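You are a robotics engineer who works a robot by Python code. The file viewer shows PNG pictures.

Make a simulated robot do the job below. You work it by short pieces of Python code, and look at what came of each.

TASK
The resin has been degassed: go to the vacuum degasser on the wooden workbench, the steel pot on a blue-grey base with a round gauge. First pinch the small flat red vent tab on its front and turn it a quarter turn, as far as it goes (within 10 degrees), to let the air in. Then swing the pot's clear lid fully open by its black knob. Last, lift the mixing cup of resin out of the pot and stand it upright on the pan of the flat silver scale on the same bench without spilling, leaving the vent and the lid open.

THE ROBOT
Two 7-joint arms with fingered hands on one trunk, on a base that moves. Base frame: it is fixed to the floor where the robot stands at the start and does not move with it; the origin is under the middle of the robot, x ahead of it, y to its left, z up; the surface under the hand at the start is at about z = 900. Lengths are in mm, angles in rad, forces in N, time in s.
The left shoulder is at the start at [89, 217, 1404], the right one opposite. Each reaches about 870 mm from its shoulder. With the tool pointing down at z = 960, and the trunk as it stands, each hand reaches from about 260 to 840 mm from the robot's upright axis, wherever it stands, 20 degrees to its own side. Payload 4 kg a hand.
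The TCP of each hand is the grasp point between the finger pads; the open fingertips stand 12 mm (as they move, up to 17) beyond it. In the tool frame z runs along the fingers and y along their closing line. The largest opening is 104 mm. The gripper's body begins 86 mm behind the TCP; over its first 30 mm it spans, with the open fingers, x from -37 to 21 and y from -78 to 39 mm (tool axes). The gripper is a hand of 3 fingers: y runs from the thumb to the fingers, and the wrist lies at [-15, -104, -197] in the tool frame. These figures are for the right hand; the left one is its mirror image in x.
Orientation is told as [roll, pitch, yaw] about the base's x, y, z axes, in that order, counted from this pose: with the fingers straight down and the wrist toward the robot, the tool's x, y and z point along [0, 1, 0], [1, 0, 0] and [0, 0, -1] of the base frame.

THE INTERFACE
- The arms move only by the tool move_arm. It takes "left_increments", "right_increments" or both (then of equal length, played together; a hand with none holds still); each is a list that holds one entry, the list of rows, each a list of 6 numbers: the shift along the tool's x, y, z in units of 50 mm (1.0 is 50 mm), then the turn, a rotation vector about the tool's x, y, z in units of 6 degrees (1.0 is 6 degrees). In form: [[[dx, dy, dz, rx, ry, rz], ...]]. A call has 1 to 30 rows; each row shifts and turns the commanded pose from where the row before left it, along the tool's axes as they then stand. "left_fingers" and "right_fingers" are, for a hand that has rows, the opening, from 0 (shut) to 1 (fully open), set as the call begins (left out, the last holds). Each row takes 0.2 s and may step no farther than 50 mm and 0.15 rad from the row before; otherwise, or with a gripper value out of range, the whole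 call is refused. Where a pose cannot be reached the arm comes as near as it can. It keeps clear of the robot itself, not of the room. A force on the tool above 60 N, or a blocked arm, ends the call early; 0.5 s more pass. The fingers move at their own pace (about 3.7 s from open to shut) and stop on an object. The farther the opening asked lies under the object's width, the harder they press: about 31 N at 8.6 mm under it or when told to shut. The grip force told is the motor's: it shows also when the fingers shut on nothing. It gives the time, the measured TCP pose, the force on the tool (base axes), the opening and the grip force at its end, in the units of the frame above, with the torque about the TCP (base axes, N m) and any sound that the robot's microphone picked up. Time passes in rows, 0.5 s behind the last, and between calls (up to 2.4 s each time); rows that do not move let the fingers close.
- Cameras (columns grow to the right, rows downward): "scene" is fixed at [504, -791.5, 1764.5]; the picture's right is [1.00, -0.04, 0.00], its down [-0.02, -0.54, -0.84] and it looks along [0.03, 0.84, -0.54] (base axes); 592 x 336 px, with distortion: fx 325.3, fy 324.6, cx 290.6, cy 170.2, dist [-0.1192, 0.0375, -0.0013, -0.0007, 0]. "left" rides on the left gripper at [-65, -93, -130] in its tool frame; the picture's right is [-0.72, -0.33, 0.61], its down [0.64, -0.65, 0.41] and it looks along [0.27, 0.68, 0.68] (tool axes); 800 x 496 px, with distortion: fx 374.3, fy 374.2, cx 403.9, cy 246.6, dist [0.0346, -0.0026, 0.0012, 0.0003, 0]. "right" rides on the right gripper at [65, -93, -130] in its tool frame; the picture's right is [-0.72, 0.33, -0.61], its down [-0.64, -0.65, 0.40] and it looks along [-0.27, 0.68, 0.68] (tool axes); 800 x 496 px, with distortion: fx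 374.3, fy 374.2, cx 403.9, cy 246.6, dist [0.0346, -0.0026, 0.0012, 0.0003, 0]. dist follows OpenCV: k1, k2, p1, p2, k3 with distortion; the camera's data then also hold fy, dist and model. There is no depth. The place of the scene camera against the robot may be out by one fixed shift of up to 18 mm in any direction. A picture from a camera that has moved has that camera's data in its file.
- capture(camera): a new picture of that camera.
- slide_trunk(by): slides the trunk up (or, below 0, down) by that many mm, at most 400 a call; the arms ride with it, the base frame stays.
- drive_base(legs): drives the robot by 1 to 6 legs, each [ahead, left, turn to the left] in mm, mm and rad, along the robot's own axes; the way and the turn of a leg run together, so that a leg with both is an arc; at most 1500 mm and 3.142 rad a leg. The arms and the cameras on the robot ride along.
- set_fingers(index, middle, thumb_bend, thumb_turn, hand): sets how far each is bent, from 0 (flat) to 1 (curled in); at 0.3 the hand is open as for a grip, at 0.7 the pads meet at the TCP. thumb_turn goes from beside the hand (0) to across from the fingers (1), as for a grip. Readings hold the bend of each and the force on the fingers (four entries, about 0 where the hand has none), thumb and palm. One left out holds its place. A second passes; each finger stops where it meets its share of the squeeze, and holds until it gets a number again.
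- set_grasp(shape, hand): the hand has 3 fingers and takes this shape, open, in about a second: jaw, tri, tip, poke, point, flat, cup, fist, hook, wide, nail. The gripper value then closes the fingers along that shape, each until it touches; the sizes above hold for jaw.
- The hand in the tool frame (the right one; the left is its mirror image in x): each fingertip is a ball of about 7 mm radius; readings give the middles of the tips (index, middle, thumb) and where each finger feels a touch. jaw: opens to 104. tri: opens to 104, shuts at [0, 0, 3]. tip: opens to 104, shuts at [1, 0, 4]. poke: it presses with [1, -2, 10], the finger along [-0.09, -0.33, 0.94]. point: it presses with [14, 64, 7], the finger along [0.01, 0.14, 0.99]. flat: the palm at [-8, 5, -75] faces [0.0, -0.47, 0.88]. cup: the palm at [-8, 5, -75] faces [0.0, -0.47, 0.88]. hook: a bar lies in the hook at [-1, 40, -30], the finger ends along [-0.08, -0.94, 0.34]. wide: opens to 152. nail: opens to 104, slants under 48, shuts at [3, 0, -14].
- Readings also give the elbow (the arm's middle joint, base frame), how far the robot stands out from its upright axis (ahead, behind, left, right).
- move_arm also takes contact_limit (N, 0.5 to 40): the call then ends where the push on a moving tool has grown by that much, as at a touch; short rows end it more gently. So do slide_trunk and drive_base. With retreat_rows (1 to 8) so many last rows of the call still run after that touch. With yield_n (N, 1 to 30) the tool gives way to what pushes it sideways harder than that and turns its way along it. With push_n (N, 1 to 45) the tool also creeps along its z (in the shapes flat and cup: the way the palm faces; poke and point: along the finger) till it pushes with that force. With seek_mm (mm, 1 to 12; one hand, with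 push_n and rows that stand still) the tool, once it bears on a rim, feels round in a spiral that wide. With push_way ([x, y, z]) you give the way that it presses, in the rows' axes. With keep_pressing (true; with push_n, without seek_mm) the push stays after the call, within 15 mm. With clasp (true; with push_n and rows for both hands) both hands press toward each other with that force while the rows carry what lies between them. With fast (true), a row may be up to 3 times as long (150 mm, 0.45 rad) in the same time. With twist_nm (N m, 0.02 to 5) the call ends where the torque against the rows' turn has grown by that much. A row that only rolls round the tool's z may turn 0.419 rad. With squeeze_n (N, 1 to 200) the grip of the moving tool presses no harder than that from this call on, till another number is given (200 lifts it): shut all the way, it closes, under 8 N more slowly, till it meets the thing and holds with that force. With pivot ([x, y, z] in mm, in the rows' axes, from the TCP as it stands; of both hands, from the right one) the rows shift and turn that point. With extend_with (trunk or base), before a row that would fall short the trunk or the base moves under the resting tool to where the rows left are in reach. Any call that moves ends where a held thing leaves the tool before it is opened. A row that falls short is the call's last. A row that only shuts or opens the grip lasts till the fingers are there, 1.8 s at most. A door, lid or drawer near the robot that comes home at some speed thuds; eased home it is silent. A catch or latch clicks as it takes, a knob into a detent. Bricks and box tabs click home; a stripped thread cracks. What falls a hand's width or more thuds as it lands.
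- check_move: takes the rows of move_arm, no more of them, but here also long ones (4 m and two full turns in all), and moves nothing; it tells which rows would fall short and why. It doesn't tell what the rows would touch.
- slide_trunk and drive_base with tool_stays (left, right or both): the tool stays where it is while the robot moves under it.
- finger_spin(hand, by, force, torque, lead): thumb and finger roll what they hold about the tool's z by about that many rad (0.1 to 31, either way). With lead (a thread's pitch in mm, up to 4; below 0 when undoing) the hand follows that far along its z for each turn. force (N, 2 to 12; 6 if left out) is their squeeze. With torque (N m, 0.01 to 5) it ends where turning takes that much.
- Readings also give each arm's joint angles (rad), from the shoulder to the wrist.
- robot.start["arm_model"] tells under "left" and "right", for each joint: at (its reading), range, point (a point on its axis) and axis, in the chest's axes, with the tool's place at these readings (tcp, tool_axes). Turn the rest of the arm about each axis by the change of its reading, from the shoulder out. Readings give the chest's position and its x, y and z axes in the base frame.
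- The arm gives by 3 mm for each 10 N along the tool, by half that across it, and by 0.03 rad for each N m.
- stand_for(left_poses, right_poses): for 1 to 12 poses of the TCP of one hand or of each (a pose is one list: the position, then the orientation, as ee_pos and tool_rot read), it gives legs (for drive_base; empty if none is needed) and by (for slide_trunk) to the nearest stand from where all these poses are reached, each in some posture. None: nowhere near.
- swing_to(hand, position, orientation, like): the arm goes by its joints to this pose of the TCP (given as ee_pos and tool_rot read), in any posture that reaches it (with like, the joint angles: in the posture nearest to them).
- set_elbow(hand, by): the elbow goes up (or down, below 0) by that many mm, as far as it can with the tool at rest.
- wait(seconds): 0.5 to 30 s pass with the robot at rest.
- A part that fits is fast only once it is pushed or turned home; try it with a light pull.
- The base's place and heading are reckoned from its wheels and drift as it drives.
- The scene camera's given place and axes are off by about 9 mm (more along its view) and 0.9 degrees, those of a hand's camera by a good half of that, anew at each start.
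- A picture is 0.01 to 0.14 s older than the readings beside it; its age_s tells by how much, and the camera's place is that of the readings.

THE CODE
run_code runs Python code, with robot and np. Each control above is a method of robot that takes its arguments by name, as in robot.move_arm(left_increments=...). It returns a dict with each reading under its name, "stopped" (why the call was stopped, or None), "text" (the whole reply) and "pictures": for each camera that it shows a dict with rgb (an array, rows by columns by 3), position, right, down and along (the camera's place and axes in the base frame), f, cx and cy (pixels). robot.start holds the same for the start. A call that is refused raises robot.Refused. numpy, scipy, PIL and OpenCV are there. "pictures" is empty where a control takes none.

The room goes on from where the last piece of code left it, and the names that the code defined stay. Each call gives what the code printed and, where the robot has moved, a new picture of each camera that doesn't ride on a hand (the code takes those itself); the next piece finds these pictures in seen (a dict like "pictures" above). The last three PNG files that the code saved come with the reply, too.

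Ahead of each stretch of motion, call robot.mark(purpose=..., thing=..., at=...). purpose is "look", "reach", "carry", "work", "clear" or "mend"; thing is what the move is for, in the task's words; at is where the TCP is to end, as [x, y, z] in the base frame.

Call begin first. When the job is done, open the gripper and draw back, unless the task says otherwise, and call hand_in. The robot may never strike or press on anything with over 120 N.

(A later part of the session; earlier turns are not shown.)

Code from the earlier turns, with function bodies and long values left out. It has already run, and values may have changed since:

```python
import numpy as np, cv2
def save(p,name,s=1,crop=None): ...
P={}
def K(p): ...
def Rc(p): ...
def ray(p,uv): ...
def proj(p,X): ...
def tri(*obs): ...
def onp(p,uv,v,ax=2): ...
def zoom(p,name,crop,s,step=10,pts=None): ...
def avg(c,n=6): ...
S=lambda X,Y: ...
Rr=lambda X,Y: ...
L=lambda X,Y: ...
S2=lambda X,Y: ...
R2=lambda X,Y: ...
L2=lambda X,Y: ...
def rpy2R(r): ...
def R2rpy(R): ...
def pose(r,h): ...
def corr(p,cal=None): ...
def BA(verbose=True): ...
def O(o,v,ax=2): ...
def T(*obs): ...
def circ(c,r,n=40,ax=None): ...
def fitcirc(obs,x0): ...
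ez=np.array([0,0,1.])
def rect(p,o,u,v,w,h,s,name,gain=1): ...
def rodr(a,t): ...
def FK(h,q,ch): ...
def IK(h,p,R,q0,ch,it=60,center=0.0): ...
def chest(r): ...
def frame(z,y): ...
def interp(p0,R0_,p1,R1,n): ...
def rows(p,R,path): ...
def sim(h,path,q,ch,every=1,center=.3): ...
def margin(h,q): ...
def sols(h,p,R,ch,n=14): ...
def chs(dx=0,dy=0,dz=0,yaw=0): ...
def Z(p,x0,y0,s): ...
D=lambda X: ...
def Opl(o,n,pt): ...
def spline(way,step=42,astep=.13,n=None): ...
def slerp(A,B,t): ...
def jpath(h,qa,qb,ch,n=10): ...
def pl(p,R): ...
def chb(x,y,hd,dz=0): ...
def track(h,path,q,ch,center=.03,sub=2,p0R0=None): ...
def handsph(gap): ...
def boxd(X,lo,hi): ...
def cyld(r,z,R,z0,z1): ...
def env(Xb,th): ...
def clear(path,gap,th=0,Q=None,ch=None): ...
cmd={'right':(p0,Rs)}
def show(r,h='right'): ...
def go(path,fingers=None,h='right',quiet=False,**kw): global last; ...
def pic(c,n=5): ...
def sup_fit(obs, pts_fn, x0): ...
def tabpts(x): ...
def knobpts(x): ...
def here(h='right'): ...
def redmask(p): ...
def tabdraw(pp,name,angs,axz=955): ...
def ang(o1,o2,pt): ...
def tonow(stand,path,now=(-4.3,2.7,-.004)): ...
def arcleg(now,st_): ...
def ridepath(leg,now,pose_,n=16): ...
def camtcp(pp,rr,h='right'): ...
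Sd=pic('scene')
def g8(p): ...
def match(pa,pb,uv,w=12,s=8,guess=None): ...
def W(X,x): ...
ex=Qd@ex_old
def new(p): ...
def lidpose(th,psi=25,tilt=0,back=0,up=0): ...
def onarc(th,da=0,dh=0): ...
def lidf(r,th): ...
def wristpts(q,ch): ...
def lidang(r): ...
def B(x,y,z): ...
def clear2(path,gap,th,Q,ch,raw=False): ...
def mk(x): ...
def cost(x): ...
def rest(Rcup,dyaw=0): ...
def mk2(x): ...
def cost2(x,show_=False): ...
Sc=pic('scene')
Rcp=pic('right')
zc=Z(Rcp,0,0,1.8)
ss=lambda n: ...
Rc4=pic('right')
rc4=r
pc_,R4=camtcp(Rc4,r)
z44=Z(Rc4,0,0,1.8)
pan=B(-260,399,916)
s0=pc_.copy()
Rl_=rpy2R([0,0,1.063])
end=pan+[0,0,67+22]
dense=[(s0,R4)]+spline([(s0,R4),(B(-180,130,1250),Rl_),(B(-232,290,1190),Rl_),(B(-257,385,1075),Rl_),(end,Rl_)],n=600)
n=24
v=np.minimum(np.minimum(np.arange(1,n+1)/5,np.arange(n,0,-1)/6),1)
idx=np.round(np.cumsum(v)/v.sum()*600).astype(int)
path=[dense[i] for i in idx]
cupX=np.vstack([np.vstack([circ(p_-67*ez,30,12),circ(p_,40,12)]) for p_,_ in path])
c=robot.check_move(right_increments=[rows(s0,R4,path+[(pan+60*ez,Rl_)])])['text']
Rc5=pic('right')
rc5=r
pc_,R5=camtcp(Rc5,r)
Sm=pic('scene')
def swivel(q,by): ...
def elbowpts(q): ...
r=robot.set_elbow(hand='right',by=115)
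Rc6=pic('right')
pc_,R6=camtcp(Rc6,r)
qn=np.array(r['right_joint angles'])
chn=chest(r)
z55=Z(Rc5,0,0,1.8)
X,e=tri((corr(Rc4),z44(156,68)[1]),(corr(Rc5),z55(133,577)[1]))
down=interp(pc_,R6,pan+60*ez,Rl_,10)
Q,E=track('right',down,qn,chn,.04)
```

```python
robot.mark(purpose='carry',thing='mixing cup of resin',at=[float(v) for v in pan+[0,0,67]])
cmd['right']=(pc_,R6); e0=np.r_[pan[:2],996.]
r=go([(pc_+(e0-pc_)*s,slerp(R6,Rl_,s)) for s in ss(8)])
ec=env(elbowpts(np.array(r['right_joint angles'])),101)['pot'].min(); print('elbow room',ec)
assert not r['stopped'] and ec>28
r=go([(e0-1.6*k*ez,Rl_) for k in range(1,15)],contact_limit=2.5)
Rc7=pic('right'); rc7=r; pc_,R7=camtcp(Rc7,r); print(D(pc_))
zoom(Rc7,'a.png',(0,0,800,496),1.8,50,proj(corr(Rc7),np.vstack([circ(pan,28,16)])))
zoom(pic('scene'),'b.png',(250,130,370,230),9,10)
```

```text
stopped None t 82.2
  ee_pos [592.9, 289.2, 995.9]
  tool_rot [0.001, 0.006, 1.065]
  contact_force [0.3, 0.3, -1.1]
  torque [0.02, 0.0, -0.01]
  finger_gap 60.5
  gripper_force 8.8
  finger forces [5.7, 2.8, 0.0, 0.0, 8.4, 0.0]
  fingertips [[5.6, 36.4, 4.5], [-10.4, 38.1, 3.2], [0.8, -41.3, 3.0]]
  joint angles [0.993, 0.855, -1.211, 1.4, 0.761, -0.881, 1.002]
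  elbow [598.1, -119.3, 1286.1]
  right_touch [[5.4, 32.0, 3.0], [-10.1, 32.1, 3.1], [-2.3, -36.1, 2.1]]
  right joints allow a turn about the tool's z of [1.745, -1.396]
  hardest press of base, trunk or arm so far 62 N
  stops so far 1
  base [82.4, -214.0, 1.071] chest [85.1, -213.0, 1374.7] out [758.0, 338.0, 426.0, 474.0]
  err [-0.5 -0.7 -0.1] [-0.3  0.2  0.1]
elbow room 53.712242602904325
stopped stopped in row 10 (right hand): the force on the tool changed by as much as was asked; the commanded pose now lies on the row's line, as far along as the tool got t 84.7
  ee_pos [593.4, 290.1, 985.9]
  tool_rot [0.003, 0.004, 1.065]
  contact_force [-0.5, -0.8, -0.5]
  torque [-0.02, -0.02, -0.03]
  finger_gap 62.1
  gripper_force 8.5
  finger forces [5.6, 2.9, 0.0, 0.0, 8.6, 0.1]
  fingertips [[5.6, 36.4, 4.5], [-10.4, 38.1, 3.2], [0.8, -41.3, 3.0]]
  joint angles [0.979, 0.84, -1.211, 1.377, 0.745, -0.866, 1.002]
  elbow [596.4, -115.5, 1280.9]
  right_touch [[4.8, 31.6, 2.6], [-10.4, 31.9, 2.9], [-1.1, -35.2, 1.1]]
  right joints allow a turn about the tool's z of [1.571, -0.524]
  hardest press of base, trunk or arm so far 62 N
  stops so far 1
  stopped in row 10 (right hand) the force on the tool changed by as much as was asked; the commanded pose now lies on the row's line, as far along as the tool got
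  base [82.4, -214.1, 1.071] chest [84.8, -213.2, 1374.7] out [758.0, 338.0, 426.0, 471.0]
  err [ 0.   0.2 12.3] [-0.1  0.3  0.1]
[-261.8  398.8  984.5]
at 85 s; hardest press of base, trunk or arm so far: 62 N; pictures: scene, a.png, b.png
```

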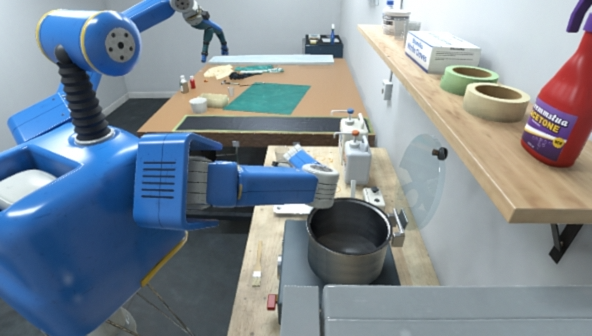

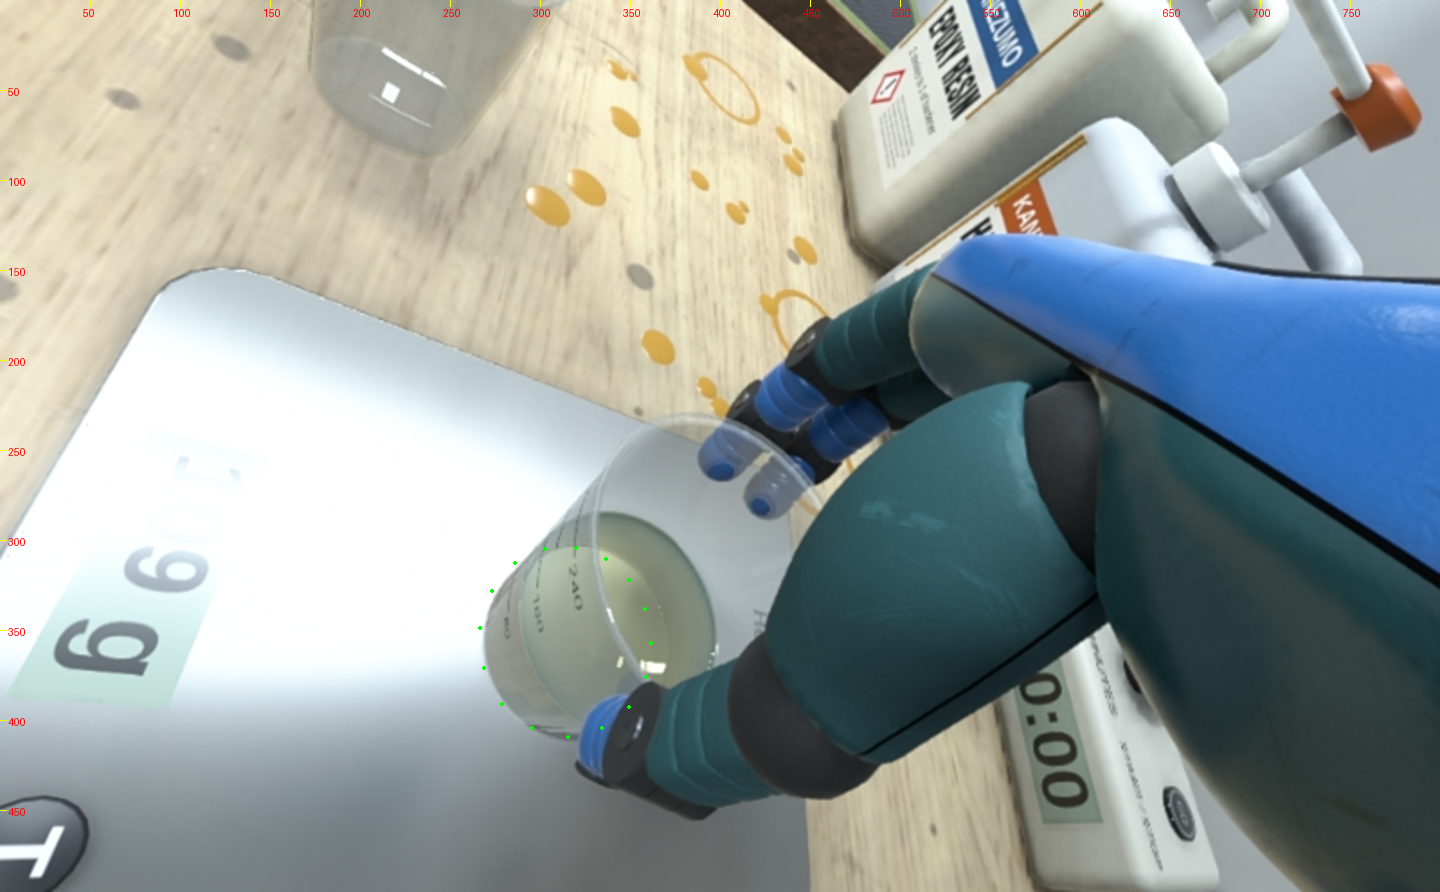

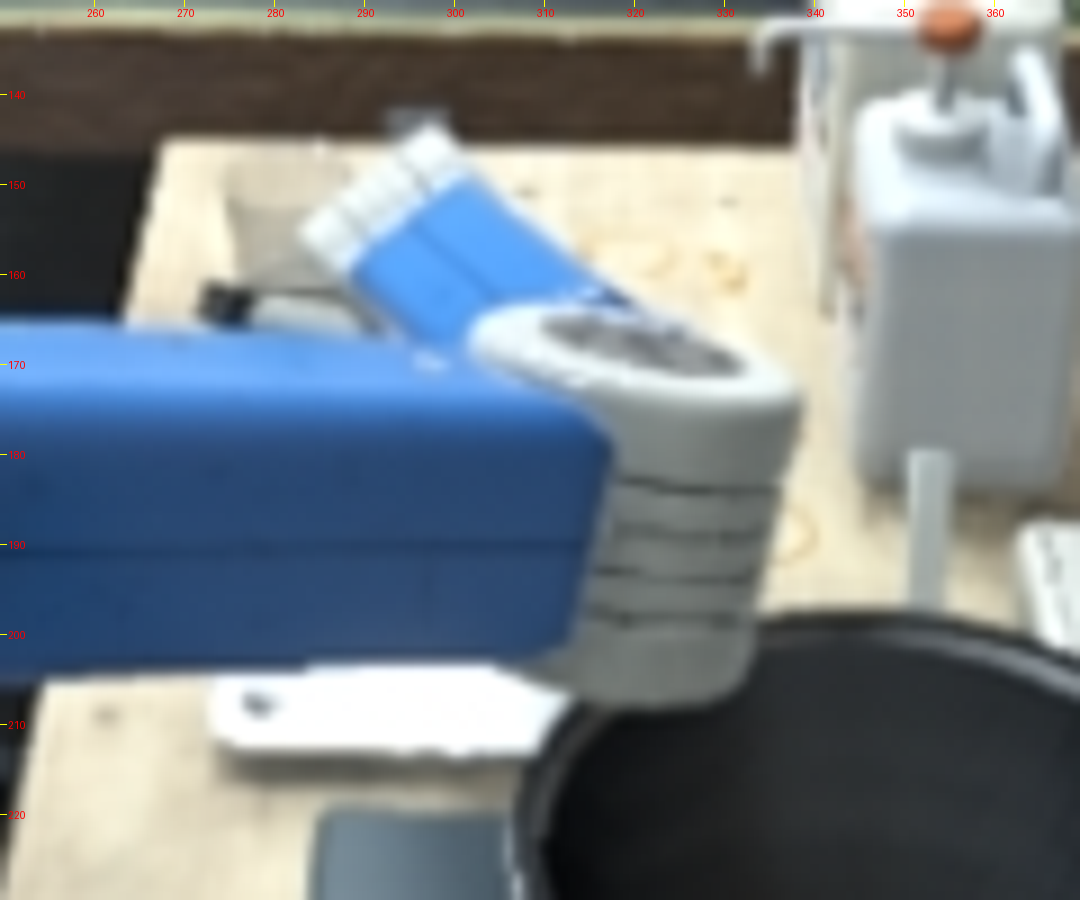

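```python
cmd['right']=(pc_,R7); qn=np.array(rc7['right_joint angles'])
upp=[(pc_+160*s*ez-30*max(0,s-.4)/.6*ex,R7) for s in ss(10)]
Q,E=track('right',upp,qn,chn,.04); c=clear2(upp,104,101,Q,chn); print(c); assert min(v[0] for v in c.values())>30
robot.mark(purpose='clear',thing='mixing cup of resin',at=[float(v) for v in upp[-1][0]])
r=go([(pc_,R7)]*5,1.0,squeeze_n=200)
assert r['right_finger_gap']>88
r=go(upp)
Rf=pic('right'); Sf=pic('scene')
zoom(Rf,'a.png',(0,0,800,496),1.8,50); zoom(Sf,'b.png',(230,110,480,336),4.5,10)
print('shifts',[(match(Sm,Sf,uv,6,4)[0]-uv).round(1).tolist() for uv in [(440,152),(398,240),(272,302),(385,250)]],(match(Sd,Sf,(272,302),6,3)[0]-(272,302)))
```

```text
{'bench': (77, 0), 'base': (148, 0), 'pot': (55, 0), 'wall': (318, 9), 'shelf': (167, 9), 'cab': (378, 4), 'brk': (289, 9), 'lid': (153, 5), 'knob': (194, 9)}
stopped None t 86.7
  ee_pos [593.5, 289.4, 986.3]
  tool_rot [0.001, 0.004, 1.065]
  contact_force [-0.4, -0.5, 0.2]
  torque [-0.05, -0.03, 0.0]
  finger_gap 101.3
  gripper_force 0.1
  finger forces [0.0, 0.0, 0.0, 0.0, 0.0, 0.0]
  fingertips [[6.4, 58.0, 2.7], [-10.9, 59.3, 4.3], [0.2, -60.7, 0.9]]
  joint angles [0.979, 0.838, -1.211, 1.375, 0.744, -0.864, 1.004]
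  elbow [594.8, -117.0, 1277.5]
  left_mean force [-0.05, -0.25, 0.03]
  right_mean force [0.0, 0.23, 0.06]
  right joints allow a turn about the tool's z of [1.571, -0.524]
  hardest press of base, trunk or arm so far 62 N
  stops so far 1
  base [82.4, -214.0, 1.071] chest [84.8, -213.1, 1374.7] out [765.0, 338.0, 426.0, 471.0]
  err [ 1.9 -0.5  1.8] [-0.1 -0.1  0. ]
stopped None t 89.0
  ee_pos [562.2, 291.8, 1146.6]
  tool_rot [0.001, 0.004, 1.065]
  contact_force [0.1, -0.7, -0.3]
  torque [0.0, -0.04, -0.01]
  finger_gap 101.2
  gripper_force 0.1
  finger forces [0.0, 0.1, 0.0, 0.0, 0.0, 0.0]
  fingertips [[6.4, 58.0, 2.7], [-10.9, 59.3, 4.3], [0.2, -60.7, 0.9]]
  joint angles [1.176, 0.976, -1.112, 1.635, 0.937, -1.164, 0.998]
  elbow [611.8, -117.7, 1353.7]
  right joints allow a turn about the tool's z of [2.094, -1.92]
  hardest press of base, trunk or arm so far 62 N
  stops so far 1
  base [82.4, -214.0, 1.071] chest [85.3, -212.2, 1373.5] out [752.0, 338.0, 426.0, 489.0]
  err [ 0.5 -0.5  2.1] [-0.1 -0.1  0. ]
shifts [[0.0, 0.0], [0.0, 0.0], [0.0, 0.0], [0.0, 0.0]] [-1.8  2.8]
at 89 s; hardest press of base, trunk or arm so far: 62 N; pictures: scene, a.png, b.png
```

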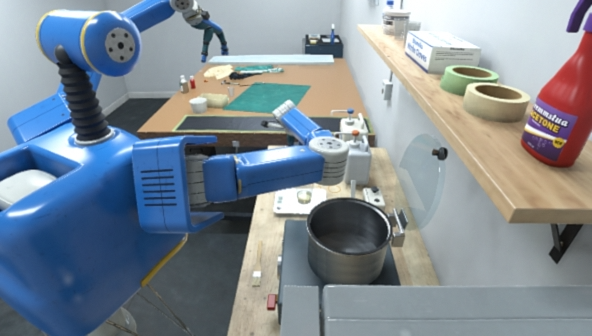

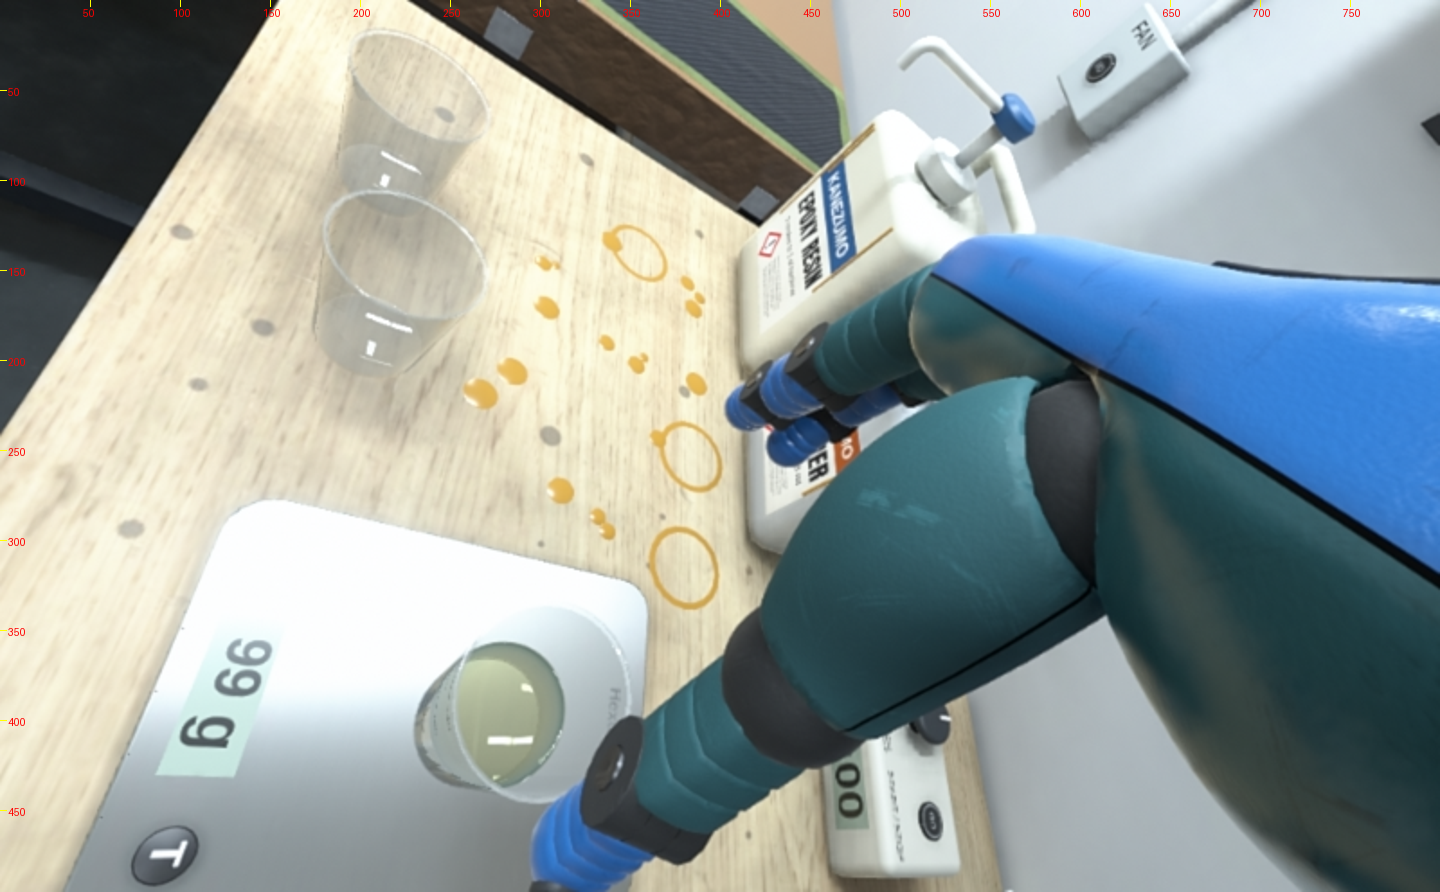

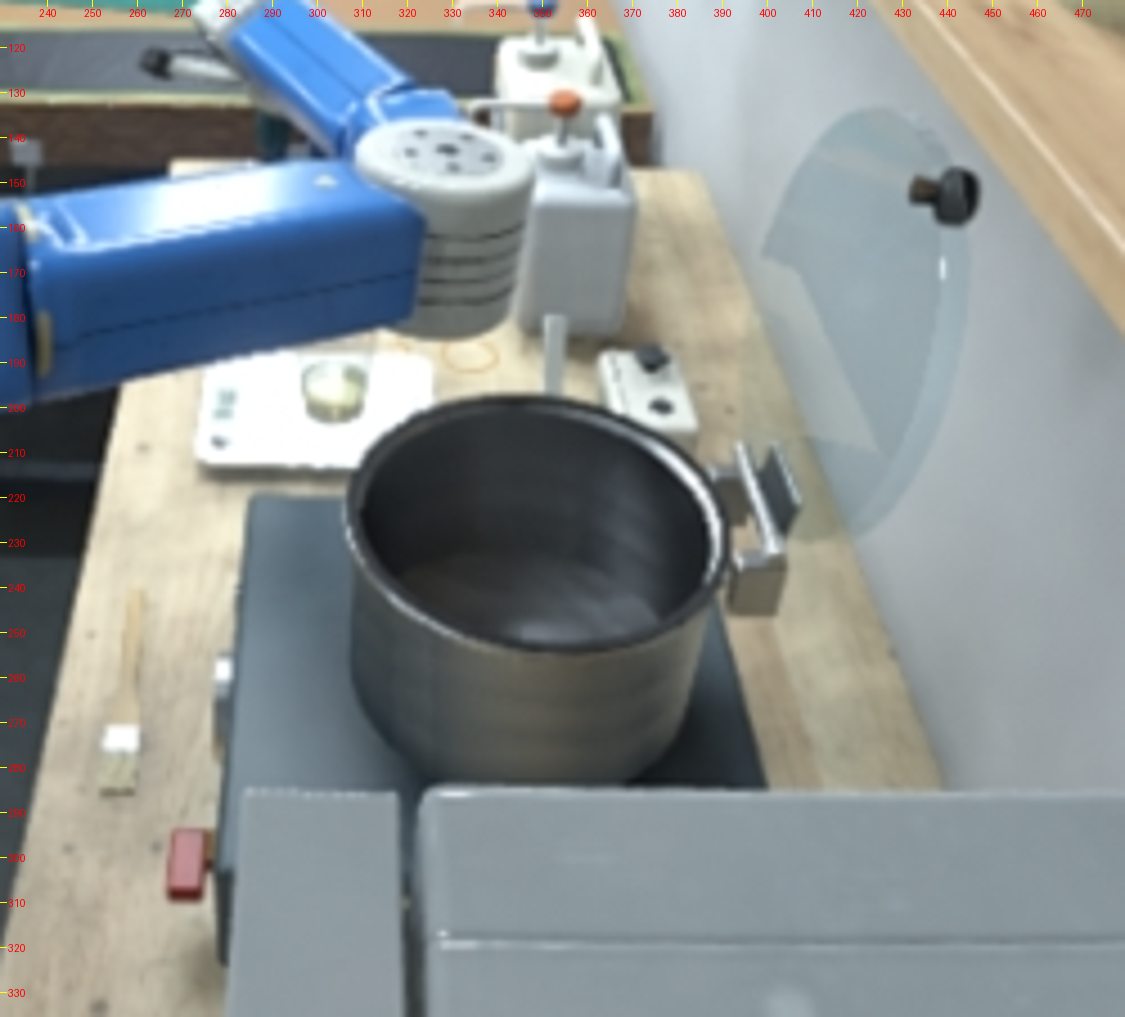

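Request:
hand_in()

```text
Handed in.
```

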